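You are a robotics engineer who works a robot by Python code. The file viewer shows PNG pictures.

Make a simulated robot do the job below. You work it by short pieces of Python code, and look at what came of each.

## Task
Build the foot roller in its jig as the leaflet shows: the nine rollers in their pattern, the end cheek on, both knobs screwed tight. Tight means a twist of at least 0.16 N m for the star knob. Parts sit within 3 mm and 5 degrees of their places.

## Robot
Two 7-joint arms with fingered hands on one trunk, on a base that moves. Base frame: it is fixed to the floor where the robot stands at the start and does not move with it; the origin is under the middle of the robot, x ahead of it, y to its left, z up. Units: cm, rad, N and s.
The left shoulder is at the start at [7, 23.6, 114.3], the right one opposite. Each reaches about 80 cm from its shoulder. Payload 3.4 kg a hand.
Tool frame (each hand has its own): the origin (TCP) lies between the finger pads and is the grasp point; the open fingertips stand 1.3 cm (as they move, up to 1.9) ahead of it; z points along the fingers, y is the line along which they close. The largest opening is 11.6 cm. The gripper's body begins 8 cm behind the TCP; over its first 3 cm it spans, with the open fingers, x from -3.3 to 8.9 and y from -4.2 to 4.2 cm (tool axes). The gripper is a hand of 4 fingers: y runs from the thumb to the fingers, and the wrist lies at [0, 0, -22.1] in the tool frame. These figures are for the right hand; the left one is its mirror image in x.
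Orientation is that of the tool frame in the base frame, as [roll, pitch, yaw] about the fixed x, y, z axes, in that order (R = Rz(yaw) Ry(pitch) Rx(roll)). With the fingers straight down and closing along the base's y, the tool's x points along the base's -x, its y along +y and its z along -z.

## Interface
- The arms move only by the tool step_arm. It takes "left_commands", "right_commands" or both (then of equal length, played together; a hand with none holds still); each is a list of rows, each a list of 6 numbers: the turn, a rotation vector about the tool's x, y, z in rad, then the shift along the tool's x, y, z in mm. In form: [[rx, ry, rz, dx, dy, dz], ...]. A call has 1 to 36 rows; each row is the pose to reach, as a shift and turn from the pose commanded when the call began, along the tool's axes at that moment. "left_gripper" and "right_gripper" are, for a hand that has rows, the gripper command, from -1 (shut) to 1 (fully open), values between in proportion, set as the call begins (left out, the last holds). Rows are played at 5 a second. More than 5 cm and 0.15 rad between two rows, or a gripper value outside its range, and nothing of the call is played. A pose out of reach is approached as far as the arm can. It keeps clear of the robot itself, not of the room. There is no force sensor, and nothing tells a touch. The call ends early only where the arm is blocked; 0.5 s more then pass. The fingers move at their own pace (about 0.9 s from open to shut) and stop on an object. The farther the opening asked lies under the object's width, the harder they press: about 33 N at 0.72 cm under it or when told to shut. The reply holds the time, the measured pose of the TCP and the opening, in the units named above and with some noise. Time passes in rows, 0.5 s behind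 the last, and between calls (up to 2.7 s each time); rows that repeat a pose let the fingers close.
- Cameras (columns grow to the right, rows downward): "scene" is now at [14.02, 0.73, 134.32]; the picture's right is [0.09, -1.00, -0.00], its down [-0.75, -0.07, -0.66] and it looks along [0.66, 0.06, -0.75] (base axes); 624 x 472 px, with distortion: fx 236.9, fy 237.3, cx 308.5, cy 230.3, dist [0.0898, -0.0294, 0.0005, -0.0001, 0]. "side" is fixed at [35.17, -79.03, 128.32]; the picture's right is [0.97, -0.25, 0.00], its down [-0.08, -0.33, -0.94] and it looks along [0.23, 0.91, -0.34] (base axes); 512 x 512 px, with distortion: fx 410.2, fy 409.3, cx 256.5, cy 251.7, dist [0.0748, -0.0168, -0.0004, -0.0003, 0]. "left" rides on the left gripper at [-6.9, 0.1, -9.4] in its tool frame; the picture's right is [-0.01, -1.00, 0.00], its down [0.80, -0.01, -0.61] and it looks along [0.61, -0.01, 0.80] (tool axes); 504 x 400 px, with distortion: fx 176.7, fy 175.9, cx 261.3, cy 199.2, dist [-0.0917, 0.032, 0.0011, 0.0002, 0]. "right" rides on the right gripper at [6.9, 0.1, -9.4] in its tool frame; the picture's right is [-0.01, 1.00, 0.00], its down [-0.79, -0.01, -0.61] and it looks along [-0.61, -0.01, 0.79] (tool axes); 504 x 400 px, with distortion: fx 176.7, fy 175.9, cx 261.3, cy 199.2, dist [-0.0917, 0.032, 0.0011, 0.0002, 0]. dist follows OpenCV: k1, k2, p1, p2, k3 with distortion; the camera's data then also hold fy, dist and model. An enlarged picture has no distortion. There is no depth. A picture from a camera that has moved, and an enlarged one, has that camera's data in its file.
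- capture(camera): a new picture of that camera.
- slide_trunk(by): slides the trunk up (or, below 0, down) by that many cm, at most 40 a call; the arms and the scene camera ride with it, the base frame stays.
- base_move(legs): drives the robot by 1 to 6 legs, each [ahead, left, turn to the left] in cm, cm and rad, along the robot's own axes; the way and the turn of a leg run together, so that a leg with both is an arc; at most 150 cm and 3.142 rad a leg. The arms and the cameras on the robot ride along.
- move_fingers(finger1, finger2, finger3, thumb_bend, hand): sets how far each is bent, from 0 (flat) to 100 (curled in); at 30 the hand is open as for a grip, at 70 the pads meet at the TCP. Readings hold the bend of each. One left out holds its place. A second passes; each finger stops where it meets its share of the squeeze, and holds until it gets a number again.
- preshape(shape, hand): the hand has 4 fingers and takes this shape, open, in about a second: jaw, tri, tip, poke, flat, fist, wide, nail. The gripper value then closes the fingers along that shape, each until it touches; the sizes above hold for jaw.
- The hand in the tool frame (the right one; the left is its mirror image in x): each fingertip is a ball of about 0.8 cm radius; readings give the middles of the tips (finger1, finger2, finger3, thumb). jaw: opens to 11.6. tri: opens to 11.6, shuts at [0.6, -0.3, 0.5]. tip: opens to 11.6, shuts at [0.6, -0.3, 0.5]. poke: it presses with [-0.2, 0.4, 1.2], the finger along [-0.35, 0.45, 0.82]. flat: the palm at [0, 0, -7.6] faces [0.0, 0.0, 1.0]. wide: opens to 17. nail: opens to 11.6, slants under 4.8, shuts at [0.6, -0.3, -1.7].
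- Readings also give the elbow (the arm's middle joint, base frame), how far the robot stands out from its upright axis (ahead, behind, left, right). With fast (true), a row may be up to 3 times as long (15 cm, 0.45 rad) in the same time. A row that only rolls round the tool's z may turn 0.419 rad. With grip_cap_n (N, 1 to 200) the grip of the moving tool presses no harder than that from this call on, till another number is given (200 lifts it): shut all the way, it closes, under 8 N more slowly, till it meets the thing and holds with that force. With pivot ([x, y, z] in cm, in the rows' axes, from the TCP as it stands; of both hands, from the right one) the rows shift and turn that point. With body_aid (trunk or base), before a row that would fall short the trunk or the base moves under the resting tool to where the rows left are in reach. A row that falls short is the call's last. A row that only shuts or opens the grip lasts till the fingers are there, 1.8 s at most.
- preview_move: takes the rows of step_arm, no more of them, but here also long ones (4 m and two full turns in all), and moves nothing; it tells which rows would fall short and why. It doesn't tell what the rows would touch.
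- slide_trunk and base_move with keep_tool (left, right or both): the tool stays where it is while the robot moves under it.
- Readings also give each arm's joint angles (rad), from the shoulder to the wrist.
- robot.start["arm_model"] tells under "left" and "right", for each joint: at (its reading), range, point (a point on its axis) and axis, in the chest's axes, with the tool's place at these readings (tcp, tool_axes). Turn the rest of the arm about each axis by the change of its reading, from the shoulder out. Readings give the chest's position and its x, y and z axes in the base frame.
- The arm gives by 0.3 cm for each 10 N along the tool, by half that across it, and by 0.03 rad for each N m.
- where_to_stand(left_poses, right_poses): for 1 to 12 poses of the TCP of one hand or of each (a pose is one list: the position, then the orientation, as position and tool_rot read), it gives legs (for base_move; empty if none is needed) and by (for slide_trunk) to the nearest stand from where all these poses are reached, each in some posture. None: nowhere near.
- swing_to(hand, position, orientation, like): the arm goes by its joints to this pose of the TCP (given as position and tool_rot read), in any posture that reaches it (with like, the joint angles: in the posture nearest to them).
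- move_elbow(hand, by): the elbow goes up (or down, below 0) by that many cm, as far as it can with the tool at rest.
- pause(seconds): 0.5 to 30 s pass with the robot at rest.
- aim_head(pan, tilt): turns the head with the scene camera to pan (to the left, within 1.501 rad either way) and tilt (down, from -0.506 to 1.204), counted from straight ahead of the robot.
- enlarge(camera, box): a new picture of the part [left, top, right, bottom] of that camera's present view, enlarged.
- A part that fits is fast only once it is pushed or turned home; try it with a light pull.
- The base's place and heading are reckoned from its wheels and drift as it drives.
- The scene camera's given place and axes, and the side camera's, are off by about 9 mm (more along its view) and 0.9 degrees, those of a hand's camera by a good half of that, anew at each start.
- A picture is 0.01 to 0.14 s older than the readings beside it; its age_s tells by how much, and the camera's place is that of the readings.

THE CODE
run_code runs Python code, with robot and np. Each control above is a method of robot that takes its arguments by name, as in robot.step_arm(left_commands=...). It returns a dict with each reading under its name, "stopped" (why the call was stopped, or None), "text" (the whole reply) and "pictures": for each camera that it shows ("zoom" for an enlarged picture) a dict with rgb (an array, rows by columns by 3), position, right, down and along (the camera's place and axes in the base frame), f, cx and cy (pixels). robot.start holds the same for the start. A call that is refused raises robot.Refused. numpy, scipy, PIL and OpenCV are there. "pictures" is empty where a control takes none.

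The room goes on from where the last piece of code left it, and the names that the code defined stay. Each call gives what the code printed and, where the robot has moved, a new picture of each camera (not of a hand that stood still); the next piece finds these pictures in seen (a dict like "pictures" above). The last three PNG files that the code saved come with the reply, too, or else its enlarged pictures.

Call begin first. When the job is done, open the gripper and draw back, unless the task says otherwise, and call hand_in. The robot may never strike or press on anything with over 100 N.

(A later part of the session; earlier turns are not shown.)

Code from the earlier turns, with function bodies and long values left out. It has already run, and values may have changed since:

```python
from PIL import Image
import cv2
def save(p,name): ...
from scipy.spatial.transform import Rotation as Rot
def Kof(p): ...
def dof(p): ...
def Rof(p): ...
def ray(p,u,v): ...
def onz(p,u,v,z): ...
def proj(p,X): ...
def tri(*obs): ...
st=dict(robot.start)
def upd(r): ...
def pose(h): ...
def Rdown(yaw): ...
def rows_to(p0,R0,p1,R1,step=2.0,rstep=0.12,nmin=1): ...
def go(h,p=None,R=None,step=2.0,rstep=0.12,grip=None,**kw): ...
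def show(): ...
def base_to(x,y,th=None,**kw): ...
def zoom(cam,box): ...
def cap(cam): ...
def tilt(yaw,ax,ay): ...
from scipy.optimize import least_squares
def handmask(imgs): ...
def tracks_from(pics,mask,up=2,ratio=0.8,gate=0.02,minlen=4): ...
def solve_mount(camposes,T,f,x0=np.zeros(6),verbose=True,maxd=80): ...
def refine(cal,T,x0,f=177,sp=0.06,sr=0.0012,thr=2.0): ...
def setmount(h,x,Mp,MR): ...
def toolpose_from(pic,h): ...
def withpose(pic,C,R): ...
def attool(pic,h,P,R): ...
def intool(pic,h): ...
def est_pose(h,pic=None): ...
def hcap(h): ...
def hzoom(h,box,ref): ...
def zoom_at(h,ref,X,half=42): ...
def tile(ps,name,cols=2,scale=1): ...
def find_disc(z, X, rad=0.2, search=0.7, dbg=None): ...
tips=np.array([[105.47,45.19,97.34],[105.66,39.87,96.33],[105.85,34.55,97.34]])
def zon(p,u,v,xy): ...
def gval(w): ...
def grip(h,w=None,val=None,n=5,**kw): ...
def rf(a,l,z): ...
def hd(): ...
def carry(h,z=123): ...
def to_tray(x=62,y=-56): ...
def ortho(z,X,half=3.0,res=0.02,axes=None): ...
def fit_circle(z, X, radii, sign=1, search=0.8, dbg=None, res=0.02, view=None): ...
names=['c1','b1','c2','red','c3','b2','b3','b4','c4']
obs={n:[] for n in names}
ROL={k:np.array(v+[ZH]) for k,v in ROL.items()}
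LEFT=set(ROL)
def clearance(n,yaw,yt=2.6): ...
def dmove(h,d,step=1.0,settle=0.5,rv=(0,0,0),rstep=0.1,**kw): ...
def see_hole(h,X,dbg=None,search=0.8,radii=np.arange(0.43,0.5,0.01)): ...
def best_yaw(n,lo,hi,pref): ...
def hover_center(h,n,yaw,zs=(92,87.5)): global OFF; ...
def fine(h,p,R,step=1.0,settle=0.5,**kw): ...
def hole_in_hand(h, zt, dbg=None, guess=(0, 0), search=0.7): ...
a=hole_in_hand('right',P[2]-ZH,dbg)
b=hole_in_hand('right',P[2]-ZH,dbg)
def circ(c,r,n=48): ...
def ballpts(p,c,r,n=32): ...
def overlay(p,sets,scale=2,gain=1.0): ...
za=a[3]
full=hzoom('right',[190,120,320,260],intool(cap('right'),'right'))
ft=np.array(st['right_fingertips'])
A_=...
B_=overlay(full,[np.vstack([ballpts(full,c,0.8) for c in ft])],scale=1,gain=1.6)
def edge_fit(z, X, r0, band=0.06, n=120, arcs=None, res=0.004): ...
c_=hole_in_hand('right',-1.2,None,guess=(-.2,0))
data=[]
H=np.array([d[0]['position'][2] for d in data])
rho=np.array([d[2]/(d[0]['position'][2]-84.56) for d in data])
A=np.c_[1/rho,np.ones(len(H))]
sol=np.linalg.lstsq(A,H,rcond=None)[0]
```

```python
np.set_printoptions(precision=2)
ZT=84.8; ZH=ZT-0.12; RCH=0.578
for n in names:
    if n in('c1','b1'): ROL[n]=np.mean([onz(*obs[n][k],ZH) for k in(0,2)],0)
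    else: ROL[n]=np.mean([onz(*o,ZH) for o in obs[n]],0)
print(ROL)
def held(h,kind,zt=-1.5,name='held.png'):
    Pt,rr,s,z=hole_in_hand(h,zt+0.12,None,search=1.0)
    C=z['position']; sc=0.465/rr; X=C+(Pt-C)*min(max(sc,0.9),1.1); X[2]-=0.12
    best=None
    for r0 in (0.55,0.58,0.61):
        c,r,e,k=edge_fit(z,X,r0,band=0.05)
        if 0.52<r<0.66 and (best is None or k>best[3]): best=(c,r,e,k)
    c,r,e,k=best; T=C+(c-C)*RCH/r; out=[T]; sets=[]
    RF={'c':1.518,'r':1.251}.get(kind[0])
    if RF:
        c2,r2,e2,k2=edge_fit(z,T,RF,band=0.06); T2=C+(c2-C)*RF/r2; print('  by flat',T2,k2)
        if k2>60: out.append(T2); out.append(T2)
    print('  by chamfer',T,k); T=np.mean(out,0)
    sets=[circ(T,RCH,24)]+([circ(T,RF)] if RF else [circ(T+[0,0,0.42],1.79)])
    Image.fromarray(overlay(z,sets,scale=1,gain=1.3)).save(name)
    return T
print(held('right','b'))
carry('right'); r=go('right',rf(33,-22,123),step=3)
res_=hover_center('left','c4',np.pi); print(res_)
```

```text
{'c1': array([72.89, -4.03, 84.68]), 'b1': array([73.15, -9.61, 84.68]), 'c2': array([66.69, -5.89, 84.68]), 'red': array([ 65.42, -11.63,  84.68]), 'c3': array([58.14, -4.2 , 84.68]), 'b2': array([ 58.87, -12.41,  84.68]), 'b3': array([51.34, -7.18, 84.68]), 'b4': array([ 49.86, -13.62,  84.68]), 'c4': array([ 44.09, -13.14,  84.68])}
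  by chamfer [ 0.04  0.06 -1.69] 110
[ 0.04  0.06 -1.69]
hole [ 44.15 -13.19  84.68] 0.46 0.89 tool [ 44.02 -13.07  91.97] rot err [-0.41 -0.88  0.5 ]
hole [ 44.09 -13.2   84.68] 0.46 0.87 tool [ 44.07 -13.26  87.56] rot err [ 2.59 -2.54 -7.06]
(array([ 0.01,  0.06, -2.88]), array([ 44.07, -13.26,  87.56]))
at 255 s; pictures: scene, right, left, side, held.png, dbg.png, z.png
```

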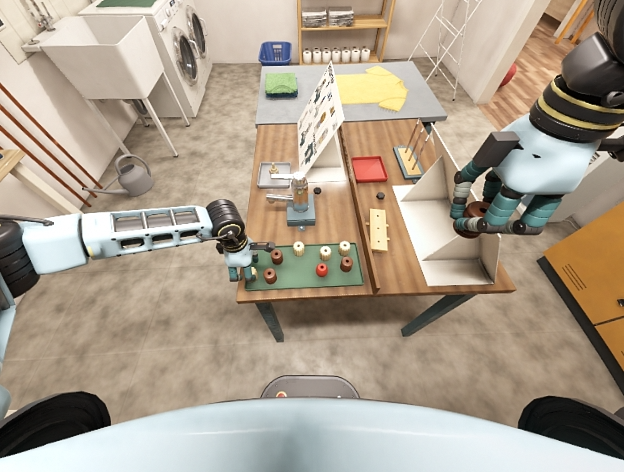

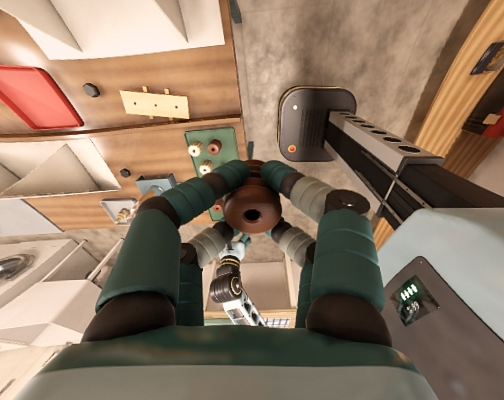

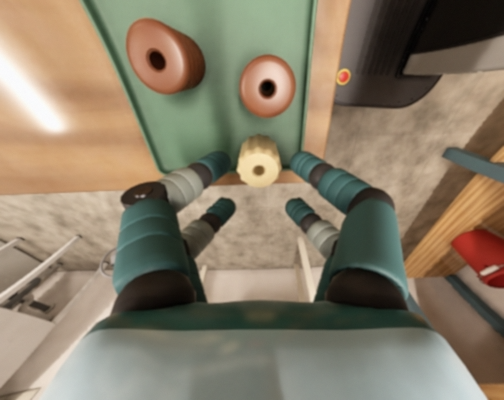

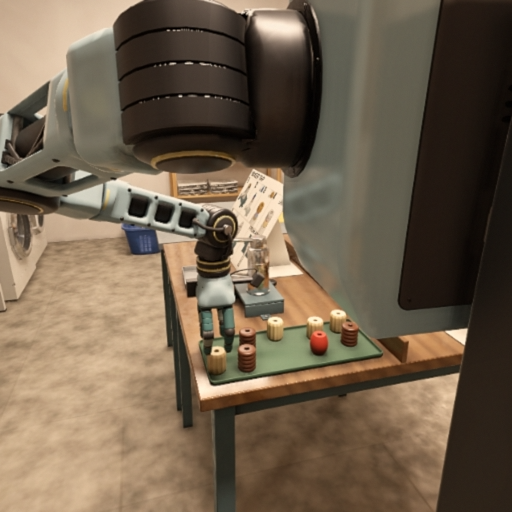

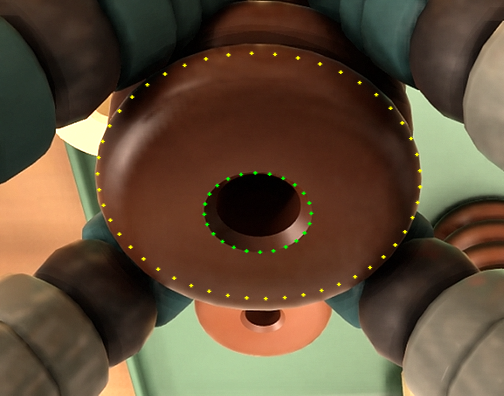

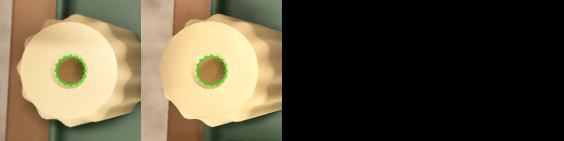

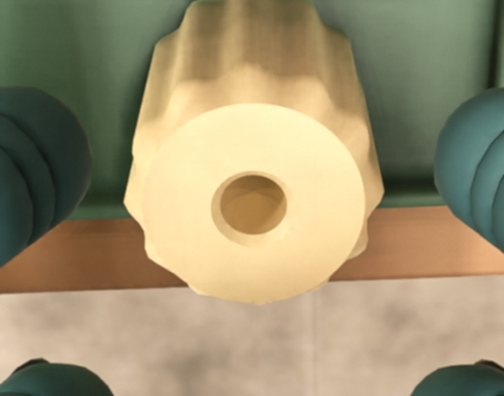

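```python
def grasp(h,n,yaw,res_,zt=83.65):
    d,P=res_
    r=fine(h,[P[0]+d[0],P[1]+d[1],zt],Rdown(yaw)); P,R=est_pose(h); print('at',P,Rot.from_matrix(Rdown(yaw).T@R).as_rotvec()*1000)
    if r.get('stopped'): return
    r=grip(h,val=-1,n=8,grip_cap_n=15); print(st[h+'_grip_width'],st[h+'_fingertips'])
    r=dmove(h,[0,0,8],step=1.0); print(st[h+'_grip_width'],st[h+'_fingertips'])
    LEFT.discard(n); T=held(h,n,zt=zt-ZT); print('held',T); return T
TL_=grasp('left','c4',np.pi,res_)
```

```text
at [ 44.08 -13.18  83.54] [-3.19  0.43 -0.78]
1.02 [[-1.99, 0.95, 0.25], [1.93, 0.87, 0.3], [1.94, -1.0, 0.37], [-1.89, -0.86, 0.32]]
0.94 [[-1.99, 0.95, 0.25], [1.84, 0.96, 0.3], [1.94, -1.0, 0.37], [-1.89, -0.86, 0.32]]
  by flat [ 0.05 -0.03 -1.36] 100
  by chamfer [ 0.04 -0.03 -1.39] 88
held [ 0.05 -0.03 -1.37]
at 262 s; pictures: scene, left, side, held.png
```

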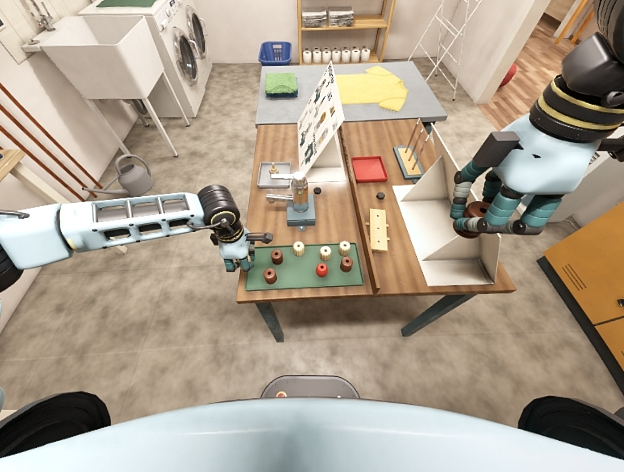

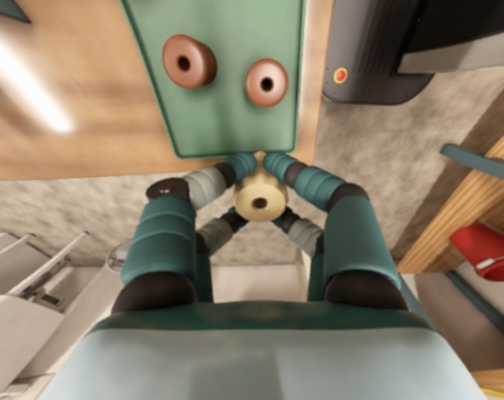

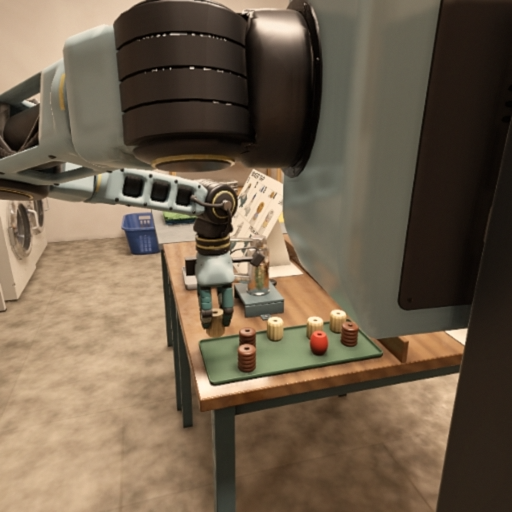

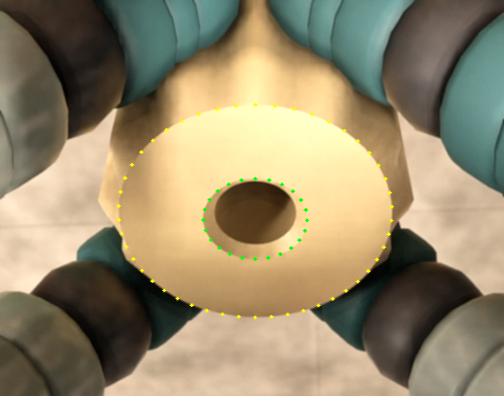

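```python
carry('left'); carry('right')
def to_jig(x=154,y=41):
    for a in [(100,-62,np.pi/2),(100,-62,np.pi),(162,-62,np.pi),(x,y,np.pi)]:
        r=base_to(*a)
        if r.get('stopped'): return r
    print(st['robot x, y, heading']); return r
r=to_jig()
print(held('left','c')); print(held('right','b'))
```

```text
[153.87, 41.53, -3.121]
  by flat [ 0.08 -0.   -1.37] 108
  by chamfer [ 0.08 -0.   -1.37] 92
[ 0.08 -0.   -1.37]
  by chamfer [ 0.13 -0.   -1.78] 120
[ 0.13 -0.   -1.78]
at 287 s; pictures: scene, right, left, side, held.png
```

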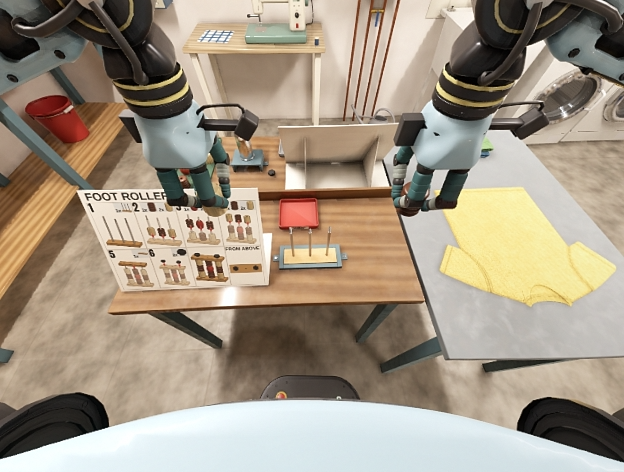

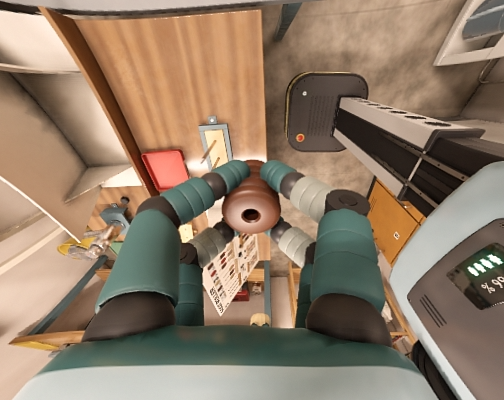

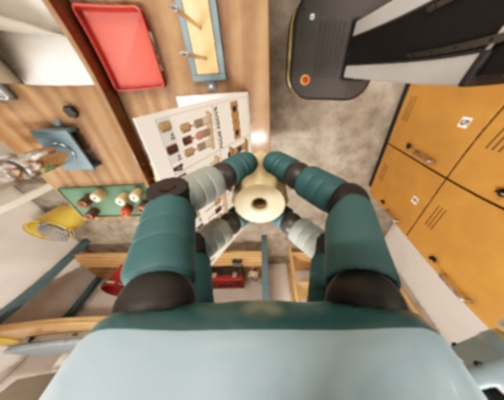

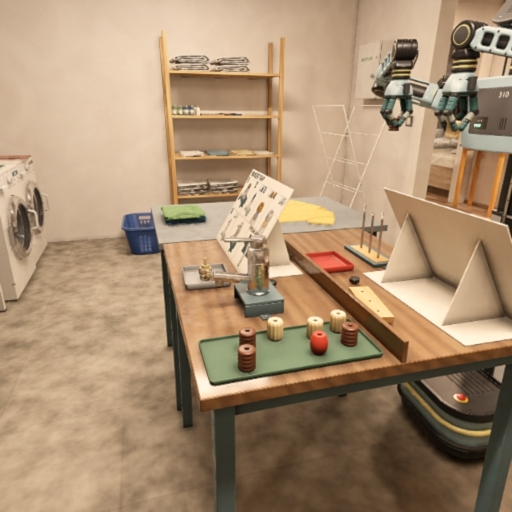

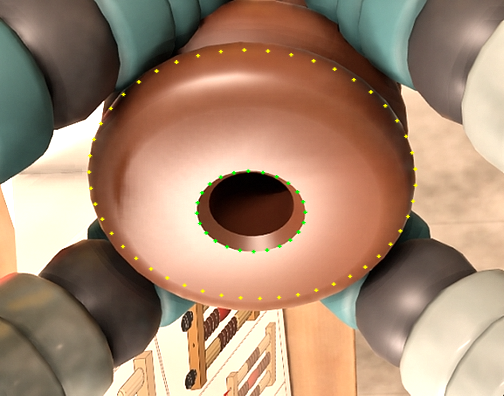

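```python
r=go('left',rf(33,24,123),step=3)
r=go('right',[106,38,112],Rdown(np.pi/2),step=2.5); upd(robot.pause(seconds=0.5))
cur=hcap('right'); z=hzoom('right',[190,50,320,175],cur)
Image.fromarray(overlay(z,[tips],scale=2)).save('a.png')
```

```text
at 292 s; pictures: scene, right, left, side, a.png
```

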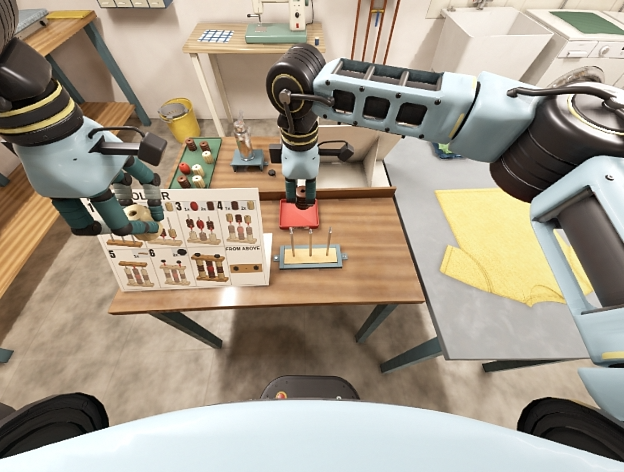

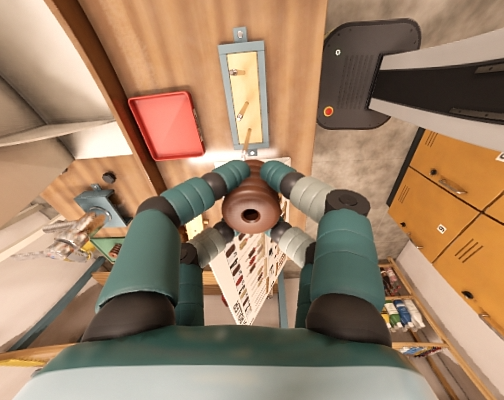

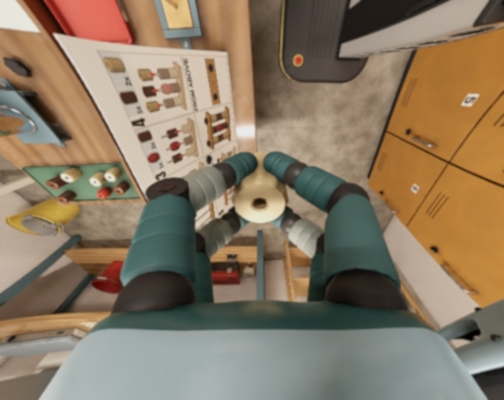

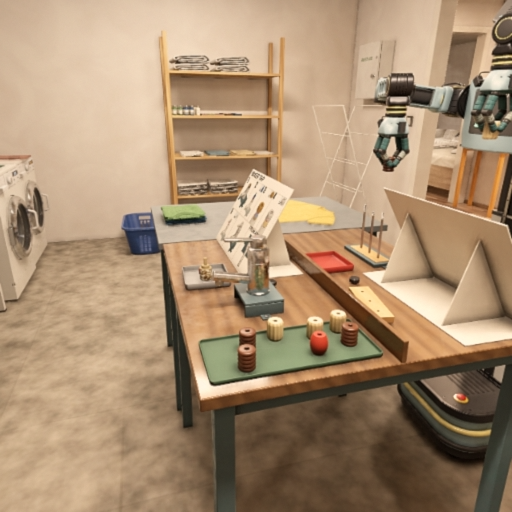

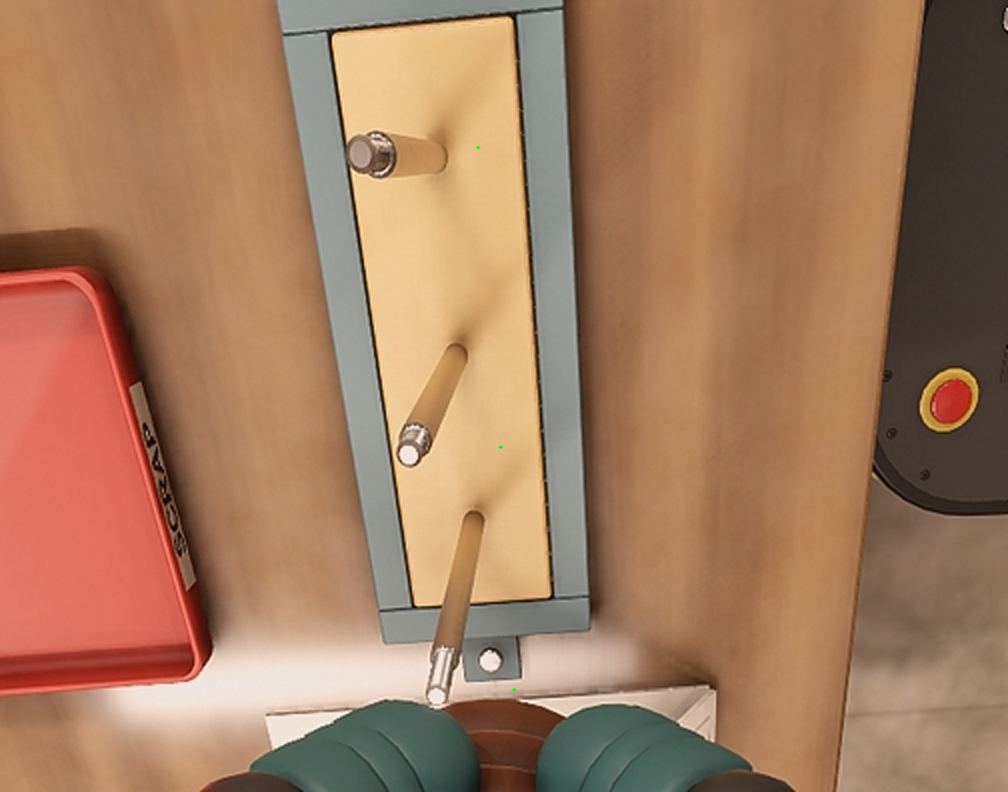

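```python
tips=np.array([onz(z,u/2,v/2,zz) for (u,v),zz in zip([(360,154),(408,454),(436,696)],[97.34,96.33,97.34])]); print(tips)
def see_tip(h,X,cur=None,dbg=None,search=0.5):
    if cur is None: cur=hcap(h)
    z=zoom_at(h,cur,X); Pt,rr,s=fit_circle(z,X,np.arange(0.19,0.231,0.01),-1,search=search,res=0.01,dbg=dbg,view=0.7)
    return Pt,rr,s,cur,z
def visible(cur,X):
    u,v=proj(cur,X); return 25<v<150 and 60<u<440
obsT=[[],[],[]]; dbg=[]
for p in ([104,36,112],[110,36,110],[98,37,112],[104,42,104],[109,40,105],[99,40,105],[104,36,103],[109,34,105],[104,32,103],[104,33,118]):
    r=go('right',p,Rdown(np.pi/2),step=1.5); upd(robot.pause(seconds=0.5)); cur=hcap('right')
    for k,X in enumerate(tips):
        if visible(cur,X):
            Pt,rr,s,_,z=see_tip('right',X,cur,dbg); print(k,Pt,round(rr,3),round(s,2),end=' | ')
            if s>0.6: obsT[k].append((z,*proj(z,Pt)))
    print()
tile(dbg,'a.png',cols=8)
for k in range(3): print(tri(*obsT[k]))
```

```text
[[103.29  45.1   97.34]
 [103.59  39.73  96.33]
 [103.93  34.38  97.34]]
0 [103.16  45.19  97.34] 0.19 0.48 | 1 [103.48  39.81  96.33] 0.2 0.92 | 2 [103.81  34.45  97.34] 0.2 0.88 | 
0 [103.31  45.17  97.34] 0.2 0.84 | 1 [103.59  39.79  96.33] 0.2 0.92 | 
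0 [103.56  44.92  97.34] 0.19 0.31 | 1 [103.49  39.69  96.33] 0.2 0.91 | 
0 [103.27  45.11  97.34] 0.19 0.59 | 
0 [103.37  45.17  97.34] 0.19 0.9 | 
0 [103.26  45.16  97.34] 0.19 0.4 | 
0 [102.84  45.34  97.34] 0.23 0.37 | 1 [103.66  40.2   96.33] 0.21 0.57 | 
1 [103.63  39.75  96.33] 0.2 0.9 | 
1 [103.75  39.69  96.33] 0.23 0.26 | 2 [104.05  34.84  97.34] 0.2 0.52 | 
0 [103.29  45.06  97.34] 0.2 0.62 | 1 [103.61  39.7   96.33] 0.2 0.9 | 2 [103.94  34.33  97.34] 0.2 0.91 | 
(array([103.27,  45.14,  97.11]), [0.05, 0.02, 0.05])
(array([103.54,  39.72,  96.1 ]), [0.09, 0.04, 0.07, 0.02, 0.07])
(array([103.85,  34.2 ,  96.63]), [0.06, 0.06])
at 315 s; pictures: scene, right, side, a.png
```

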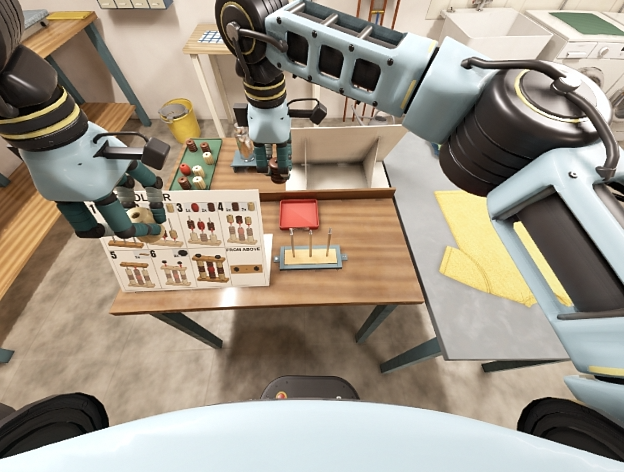

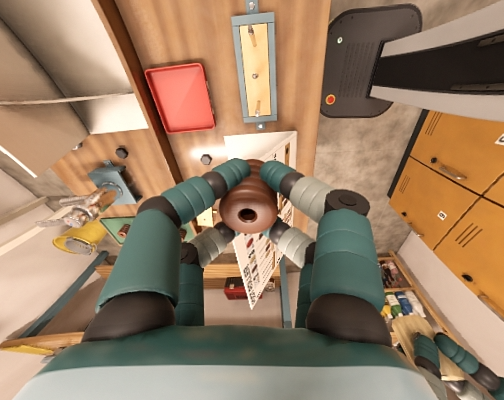

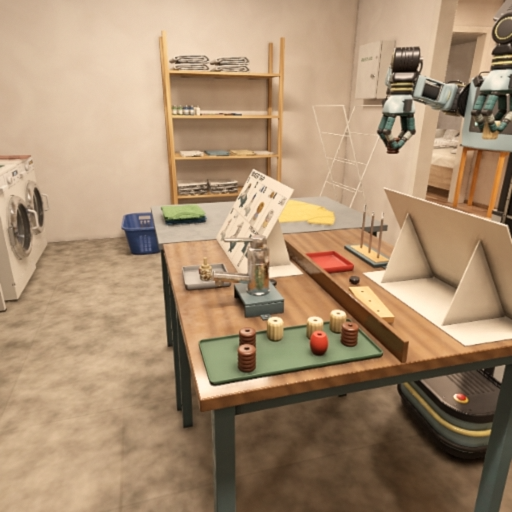

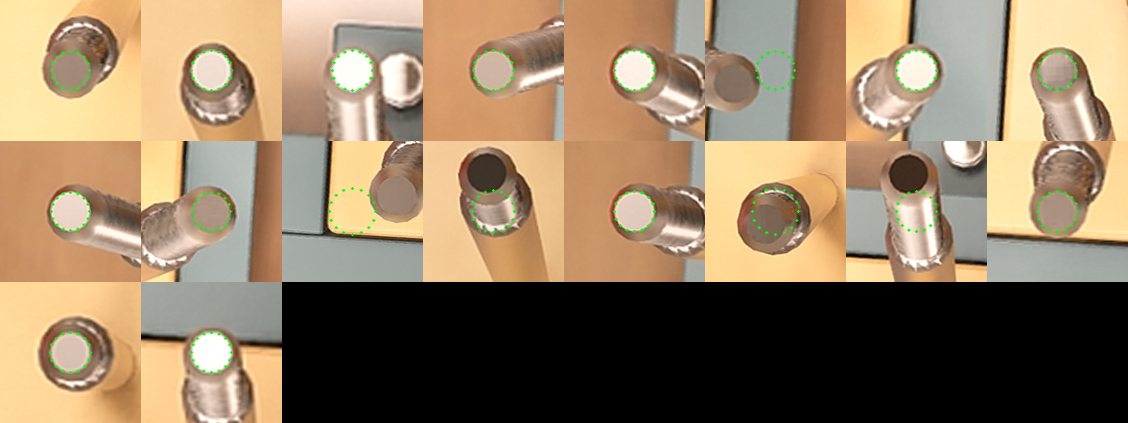

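```python
tips=np.array([[103.27,45.14,97.2],[103.56,39.75,96.2],[103.87,34.38,97.2]])
def see_tip(h,X,cur=None,dbg=None,search=0.45):
    if cur is None: cur=hcap(h)
    z=zoom_at(h,cur,X); Pt,rr,s=fit_circle(z,X,np.arange(0.19,0.206,0.005),0,search=search,res=0.01,dbg=dbg,view=0.7)
    return Pt,rr,s,cur,z
YAW={'right':np.pi/2,'left':-np.pi/2}
def line_up(h,k,kind,yaw=None,back=2.8):
    yaw=YAW[h] if yaw is None else yaw
    X=tips[k]; R=Rdown(yaw); dbg=[]
    if pose(h)[0][2]>112: go(h,[X[0],X[1]-back+3,112],R,step=2.5)
    r=go(h,[X[0],X[1]-back,101.6],R,step=1.5); upd(robot.pause(seconds=0.4))
    r=fine(h,[X[0],X[1]-back,101.6],R)
    T=held(h,kind); print('held',T)
    Pt,rr,s,cur,z=see_tip(h,X,None,dbg); P,Rm=cur['tool']; print('tip',Pt,rr,round(s,2),'rot err',Rot.from_matrix(R.T@Rm).as_rotvec()*1000)
    tile([z,dbg[0],np.asarray(Image.open('held.png'))],'a.png',cols=3)
    axis=np.array([T[0]*0.3,T[1]*0.3,T[2]+4.2])   # bottom of the bore: between the top's offset and the grip's middle
    d=Pt-(P+Rm@axis); print('to go',d)
    return d,T,s
d,T,s=line_up('right',1,'b')
```

```text
Traceback (most recent call last):
  File "code38", line 20, in <module>
    d,T,s=line_up('right',1,'b')
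          ~~~~~~~^^^^^^^^^^^^^^^
  File "code38", line 12, in line_up
    r=go(h,[X[0],X[1]-back,101.6],R,step=1.5); upd(robot.pause(seconds=0.4))
                                                   ~~~~~~~~~~~^^^^^^^^^^^^^
Refused: 0.4 is not a number from 0.5 to 30
at 319 s; pictures: scene, right, side
```

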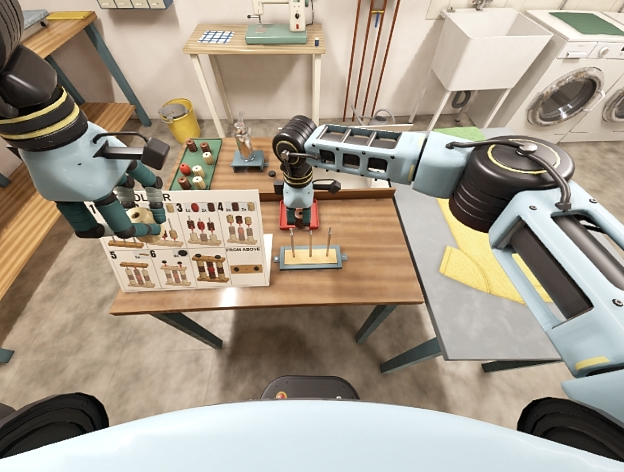

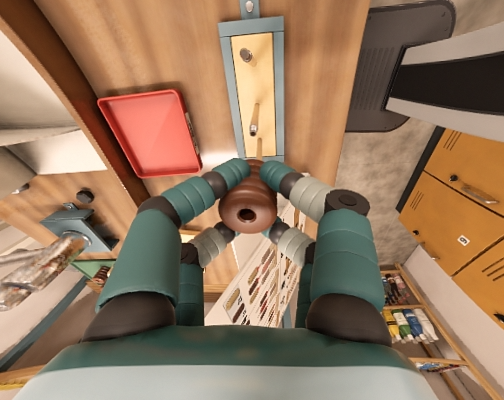

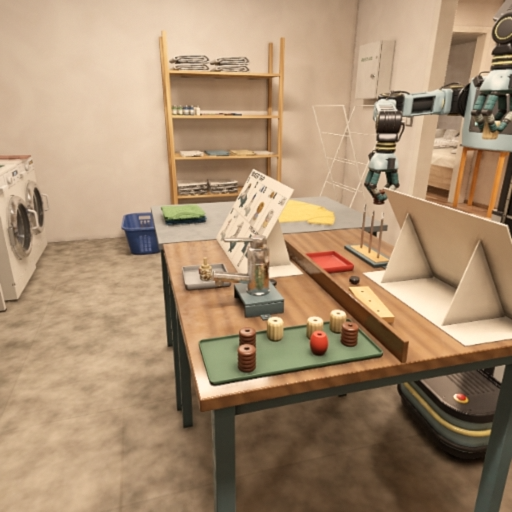

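```python
def line_up(h,k,kind,yaw=None,back=2.8):
    yaw=YAW[h] if yaw is None else yaw
    X=tips[k]; R=Rdown(yaw); dbg=[]
    if pose(h)[0][2]>112: go(h,[X[0],X[1]-back+3,112],R,step=2.5)
    if np.linalg.norm(pose(h)[0]-[X[0],X[1]-back,101.6])>0.6:
        r=go(h,[X[0],X[1]-back,101.6],R,step=1.5); upd(robot.pause(seconds=0.5))
    r=fine(h,[X[0],X[1]-back,101.6],R)
    T=held(h,kind); print('held',T,'tips',st[h+'_fingertips'])
    Pt,rr,s,cur,z=see_tip(h,X,None,dbg); P,Rm=cur['tool']; print('tip',Pt,rr,round(s,2),'rot err',Rot.from_matrix(R.T@Rm).as_rotvec()*1000)
    tile([z,dbg[0],np.asarray(Image.open('held.png'))],'a.png',cols=3)
    axis=np.array([T[0],T[1],T[2]+4.2])
    d=Pt-(P+Rm@axis); print('to go',d)
    return d,T,s
d,T,s=line_up('right',1,'b')
tile([zoom('side',[340,160,425,245])],'b.png',cols=1)
```

```text
by chamfer [ 0.09 -0.26 -1.73] 98
held [ 0.09 -0.26 -1.73] tips [[1.87, 1.12, 0.25], [-2.02, 0.43, 0.09], [-1.92, -0.9, 0.31], [2.1, -0.83, 0.19]]
tip [103.51  39.68  96.2 ] 0.195 0.88 rot err [0.83 4.38 6.34]
to go [ 0.41  2.66 -2.96]
at 320 s; pictures: scene, side, held.png, a.png, b.png
```

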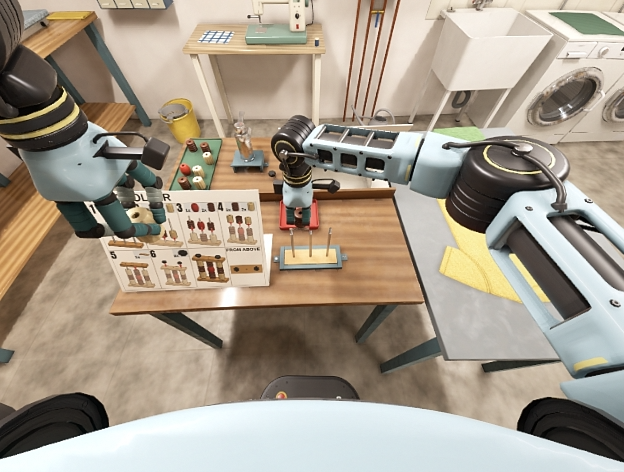

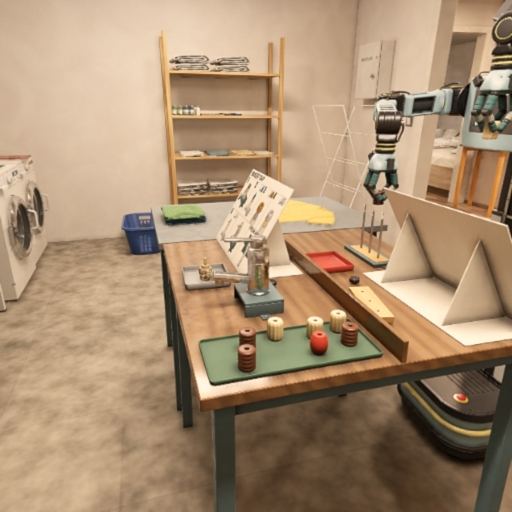

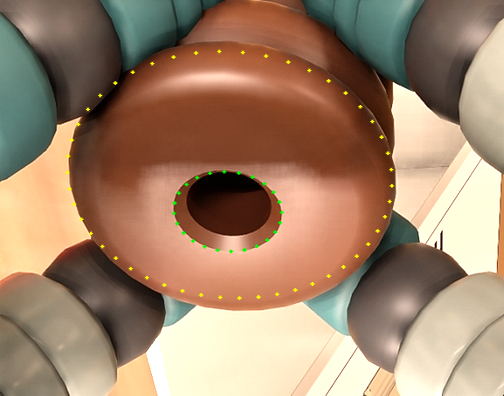

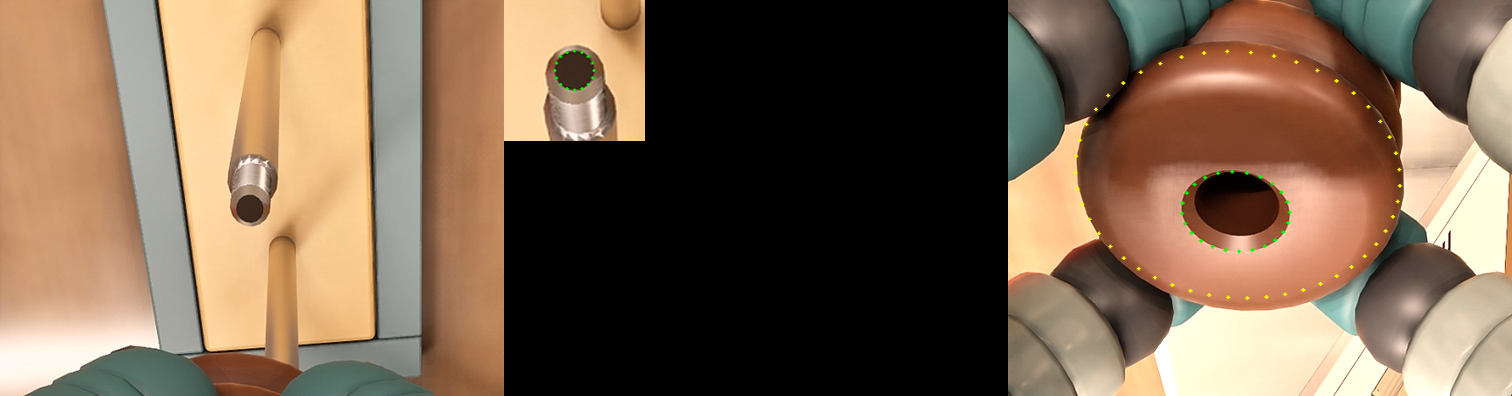

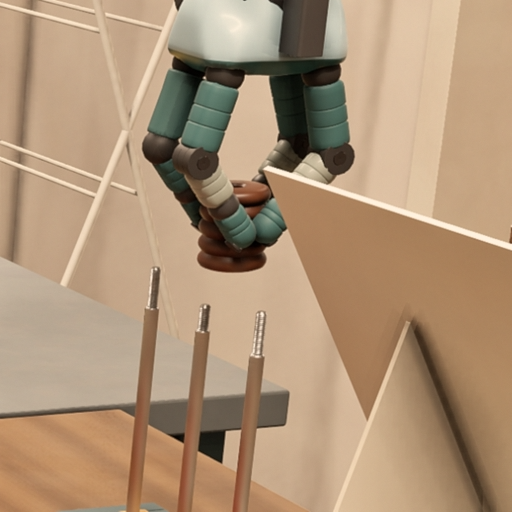

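```python
r=dmove('right',[d[0],d[1],0],step=1.0,settle=0)
r=dmove('right',[0,0,d[2]+0.4],step=1.0)
T2=held('right','b'); print(T2, est_pose('right')[0])
def sideview(box=(354,180,396,222)): return zoom('side',list(box))
s1=sideview(); 
sc=cap('scene'); u,v=proj(sc,tips[1]+[0,0,2]); s2=zoom('scene',[u-30,v-30,u+30,v+20])
tile([s1,s2],'b.png')
```

```text
by chamfer [ 0.12 -0.27 -1.77] 78
[ 0.12 -0.27 -1.77] [103.93  39.64  99.01]
at 323 s; pictures: scene, right, side, held.png, b.png
```

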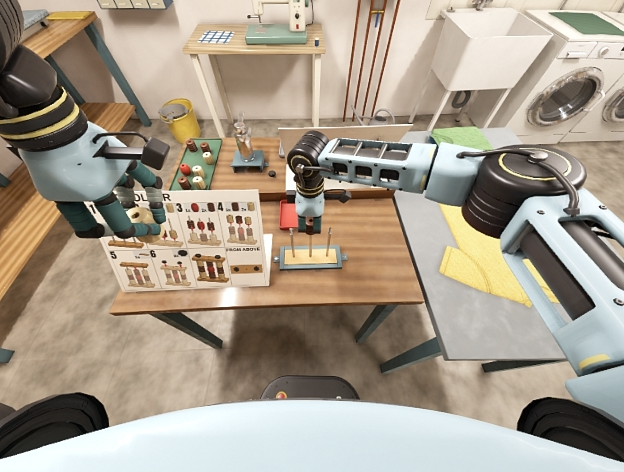

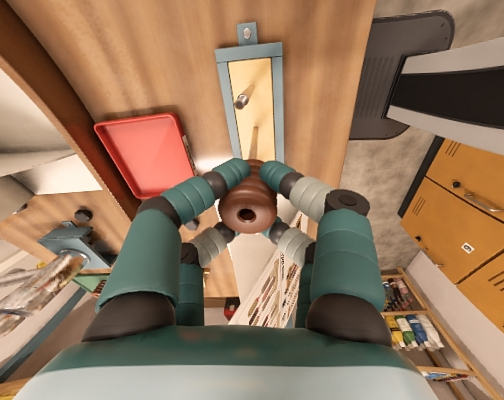

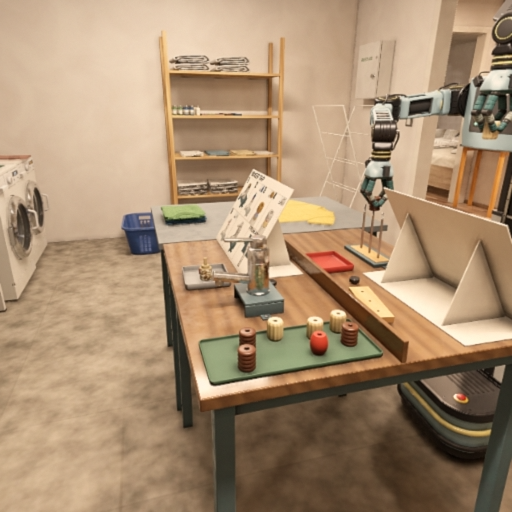

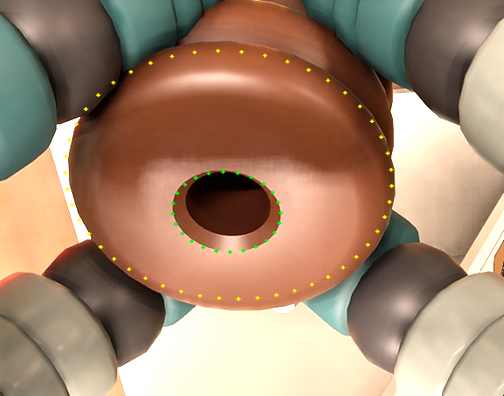

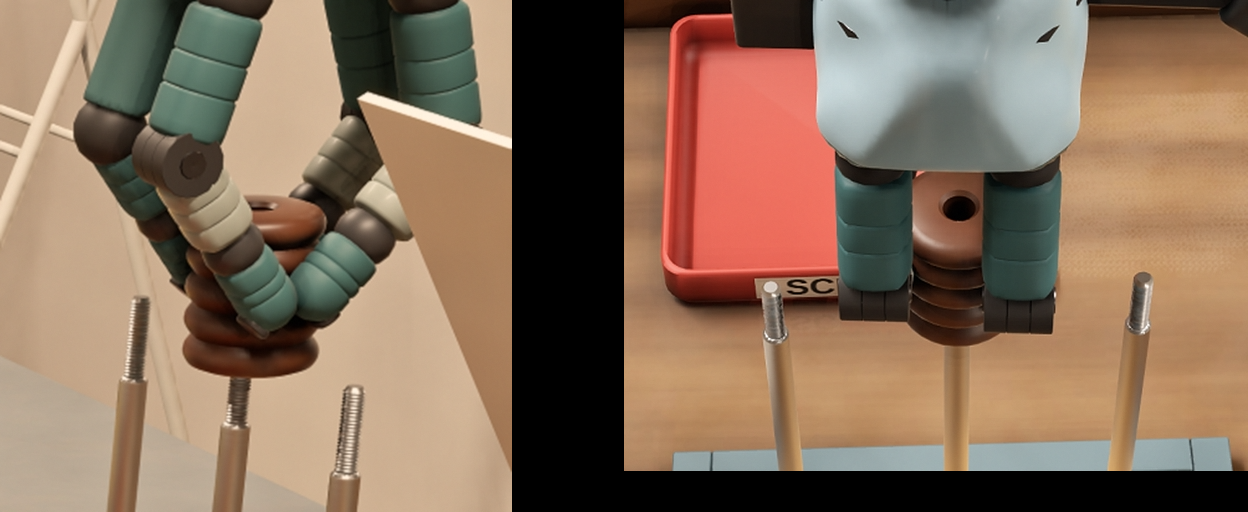

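```python
def views(k,name='b.png',dz=1.5):
    cx,cy=[(365,210),(373,214),(382,215)][k]
    s1=zoom('side',[cx-20,cy-26,cx+22,cy+16])
    sc=cap('scene'); u,v=proj(sc,tips[k]+[0,0,dz]); s2=zoom('scene',[u-30,v-30,u+30,v+20])
    tile([s1,s2],name); return s1,s2
r=dmove('right',[-0.28,0,0]); print(est_pose('right')[0])
s1,s2=views(1)
```

```text
[103.62  39.65  99.08]
at 324 s; pictures: scene, side, b.png
```

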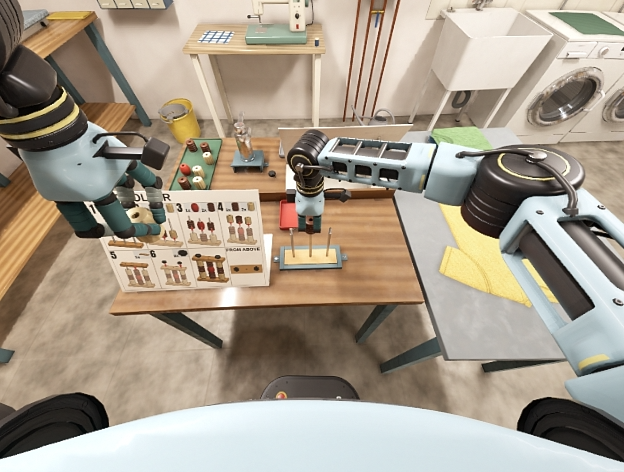

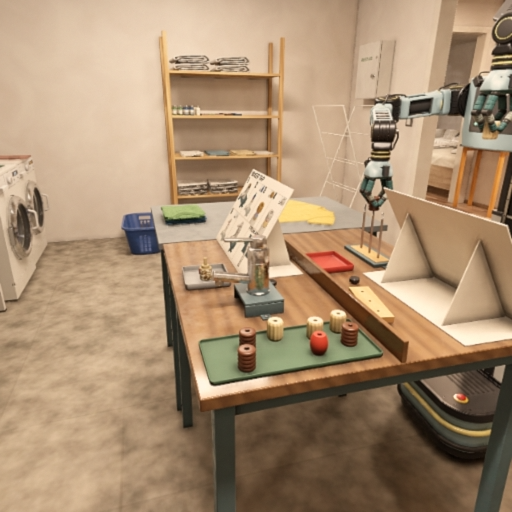

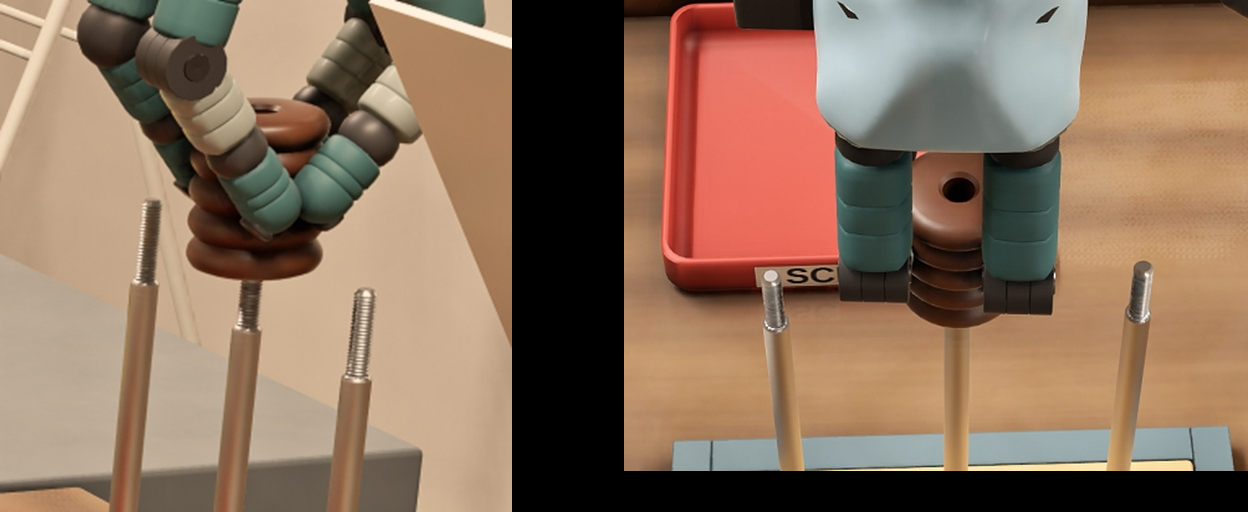

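```python
def lean(h,rv_base,piv):
    P,R=pose(h); rv=R.T@np.array(rv_base,float)
    r=upd(robot.step_arm(**{h+'_commands':[list(map(float,np.r_[rv/2,0,0,0])),list(map(float,np.r_[rv,0,0,0]))]},pivot=list(map(float,piv)))); return r
r=lean('right',[0,0.028,0],[0.1,-0.15,2.45])
r=dmove('right',[-0.04,0,-1.2],step=0.3); print(est_pose('right')[0],held('right','b'))
s1,s2=views(1)
```

```text
by chamfer [ 0.06 -0.28 -1.7 ] 98
[103.54  39.61  97.88] [ 0.06 -0.28 -1.7 ]
at 328 s; pictures: scene, right, side, held.png, b.png
```

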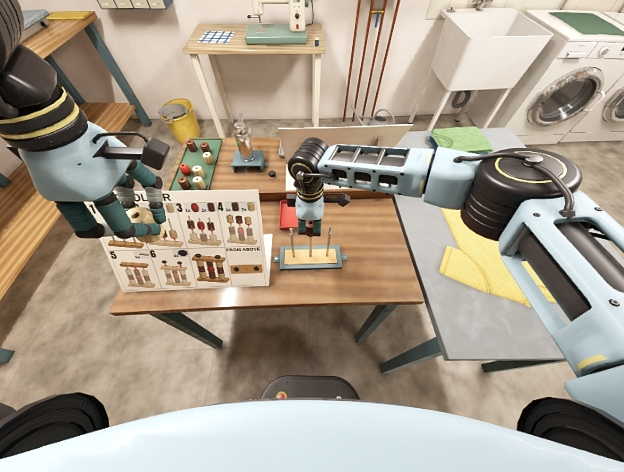

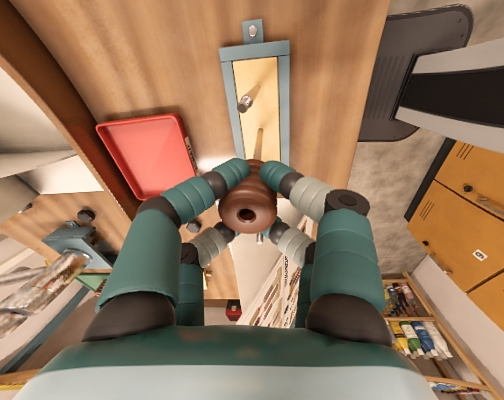

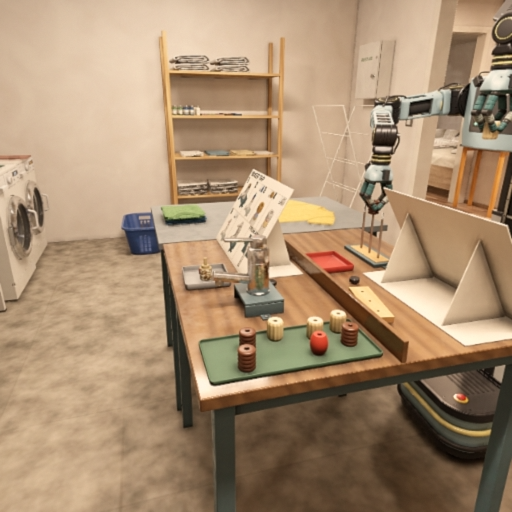

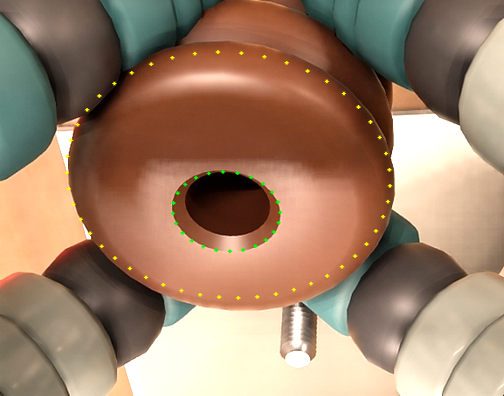

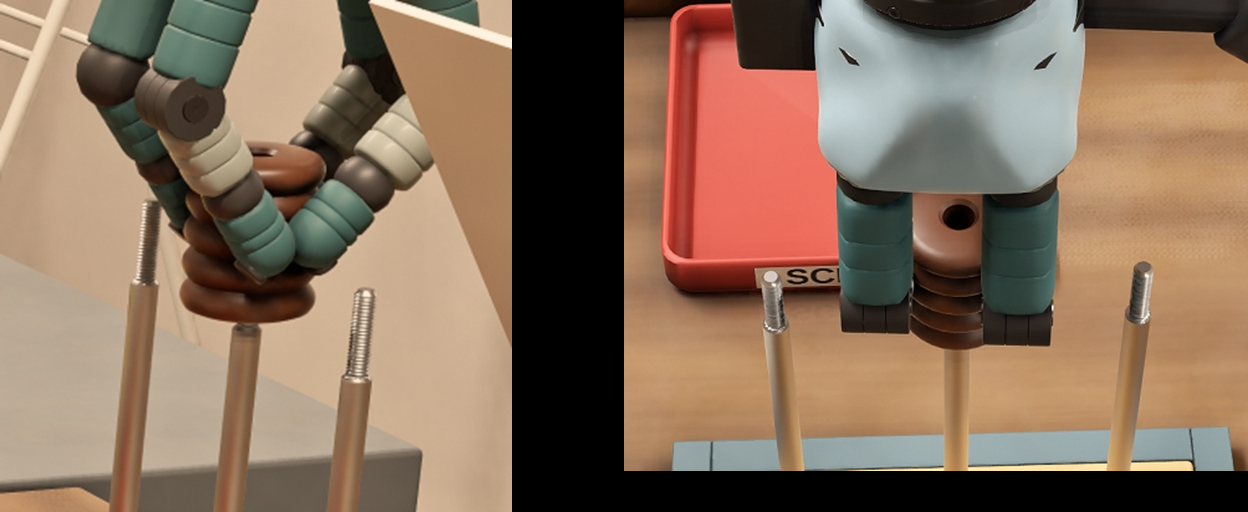

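```python
def raw_top(h):
    p=cap(h); return np.asarray(p['rgb']).astype(np.float32)
def hole_px(h,T):
    t=intool(cap(h),h); z=zoom_at(h,t,T,half=45); Pt,rr,s=fit_circle(z,T,[RCH],0,search=0.5,res=0.015); return Pt,s
def descend(h,ztarget,T,stepz=1.5,step=0.5):
    while True:
        P0,_=est_pose(h); dz=min(stepz,P0[2]-ztarget)
        if dz<0.1: return True
        r=dmove(h,[0,0,-dz],step=step); P1,_=est_pose(h); Pt,s=hole_px(h,T)
        print('z %.2f'%P1[2],P1[:2],'short %.2f'%(P1[2]-P0[2]+dz),'hole shift',(Pt-T)[:2],round(s,2))
        if r.get('stopped') or P1[2]-P0[2]+dz>0.3 or (s>0.5 and np.linalg.norm(Pt-T)>0.3): return False
T=np.array([0.08,-0.28,-1.72])
ok=descend('right',90.3,T); print(ok)
tile([zoom('side',[335,185,420,270]),zoom('right',[170,150,340,330])],'b.png')
```

```text
z 96.23 [103.67  39.73] short -0.14 hole shift [-0.01  0.  ] 0.78
z 94.82 [103.61  39.7 ] short 0.09 hole shift [-0.01  0.  ] 0.75
z 93.43 [103.57  39.68] short 0.11 hole shift [-0.01  0.  ] 0.56
z 91.86 [103.66  39.58] short -0.07 hole shift [-0.01  0.01] 0.6
z 90.21 [103.64  39.63] short -0.15 hole shift [-0.    0.01] 0.54
True
at 336 s; pictures: scene, right, side, b.png
```

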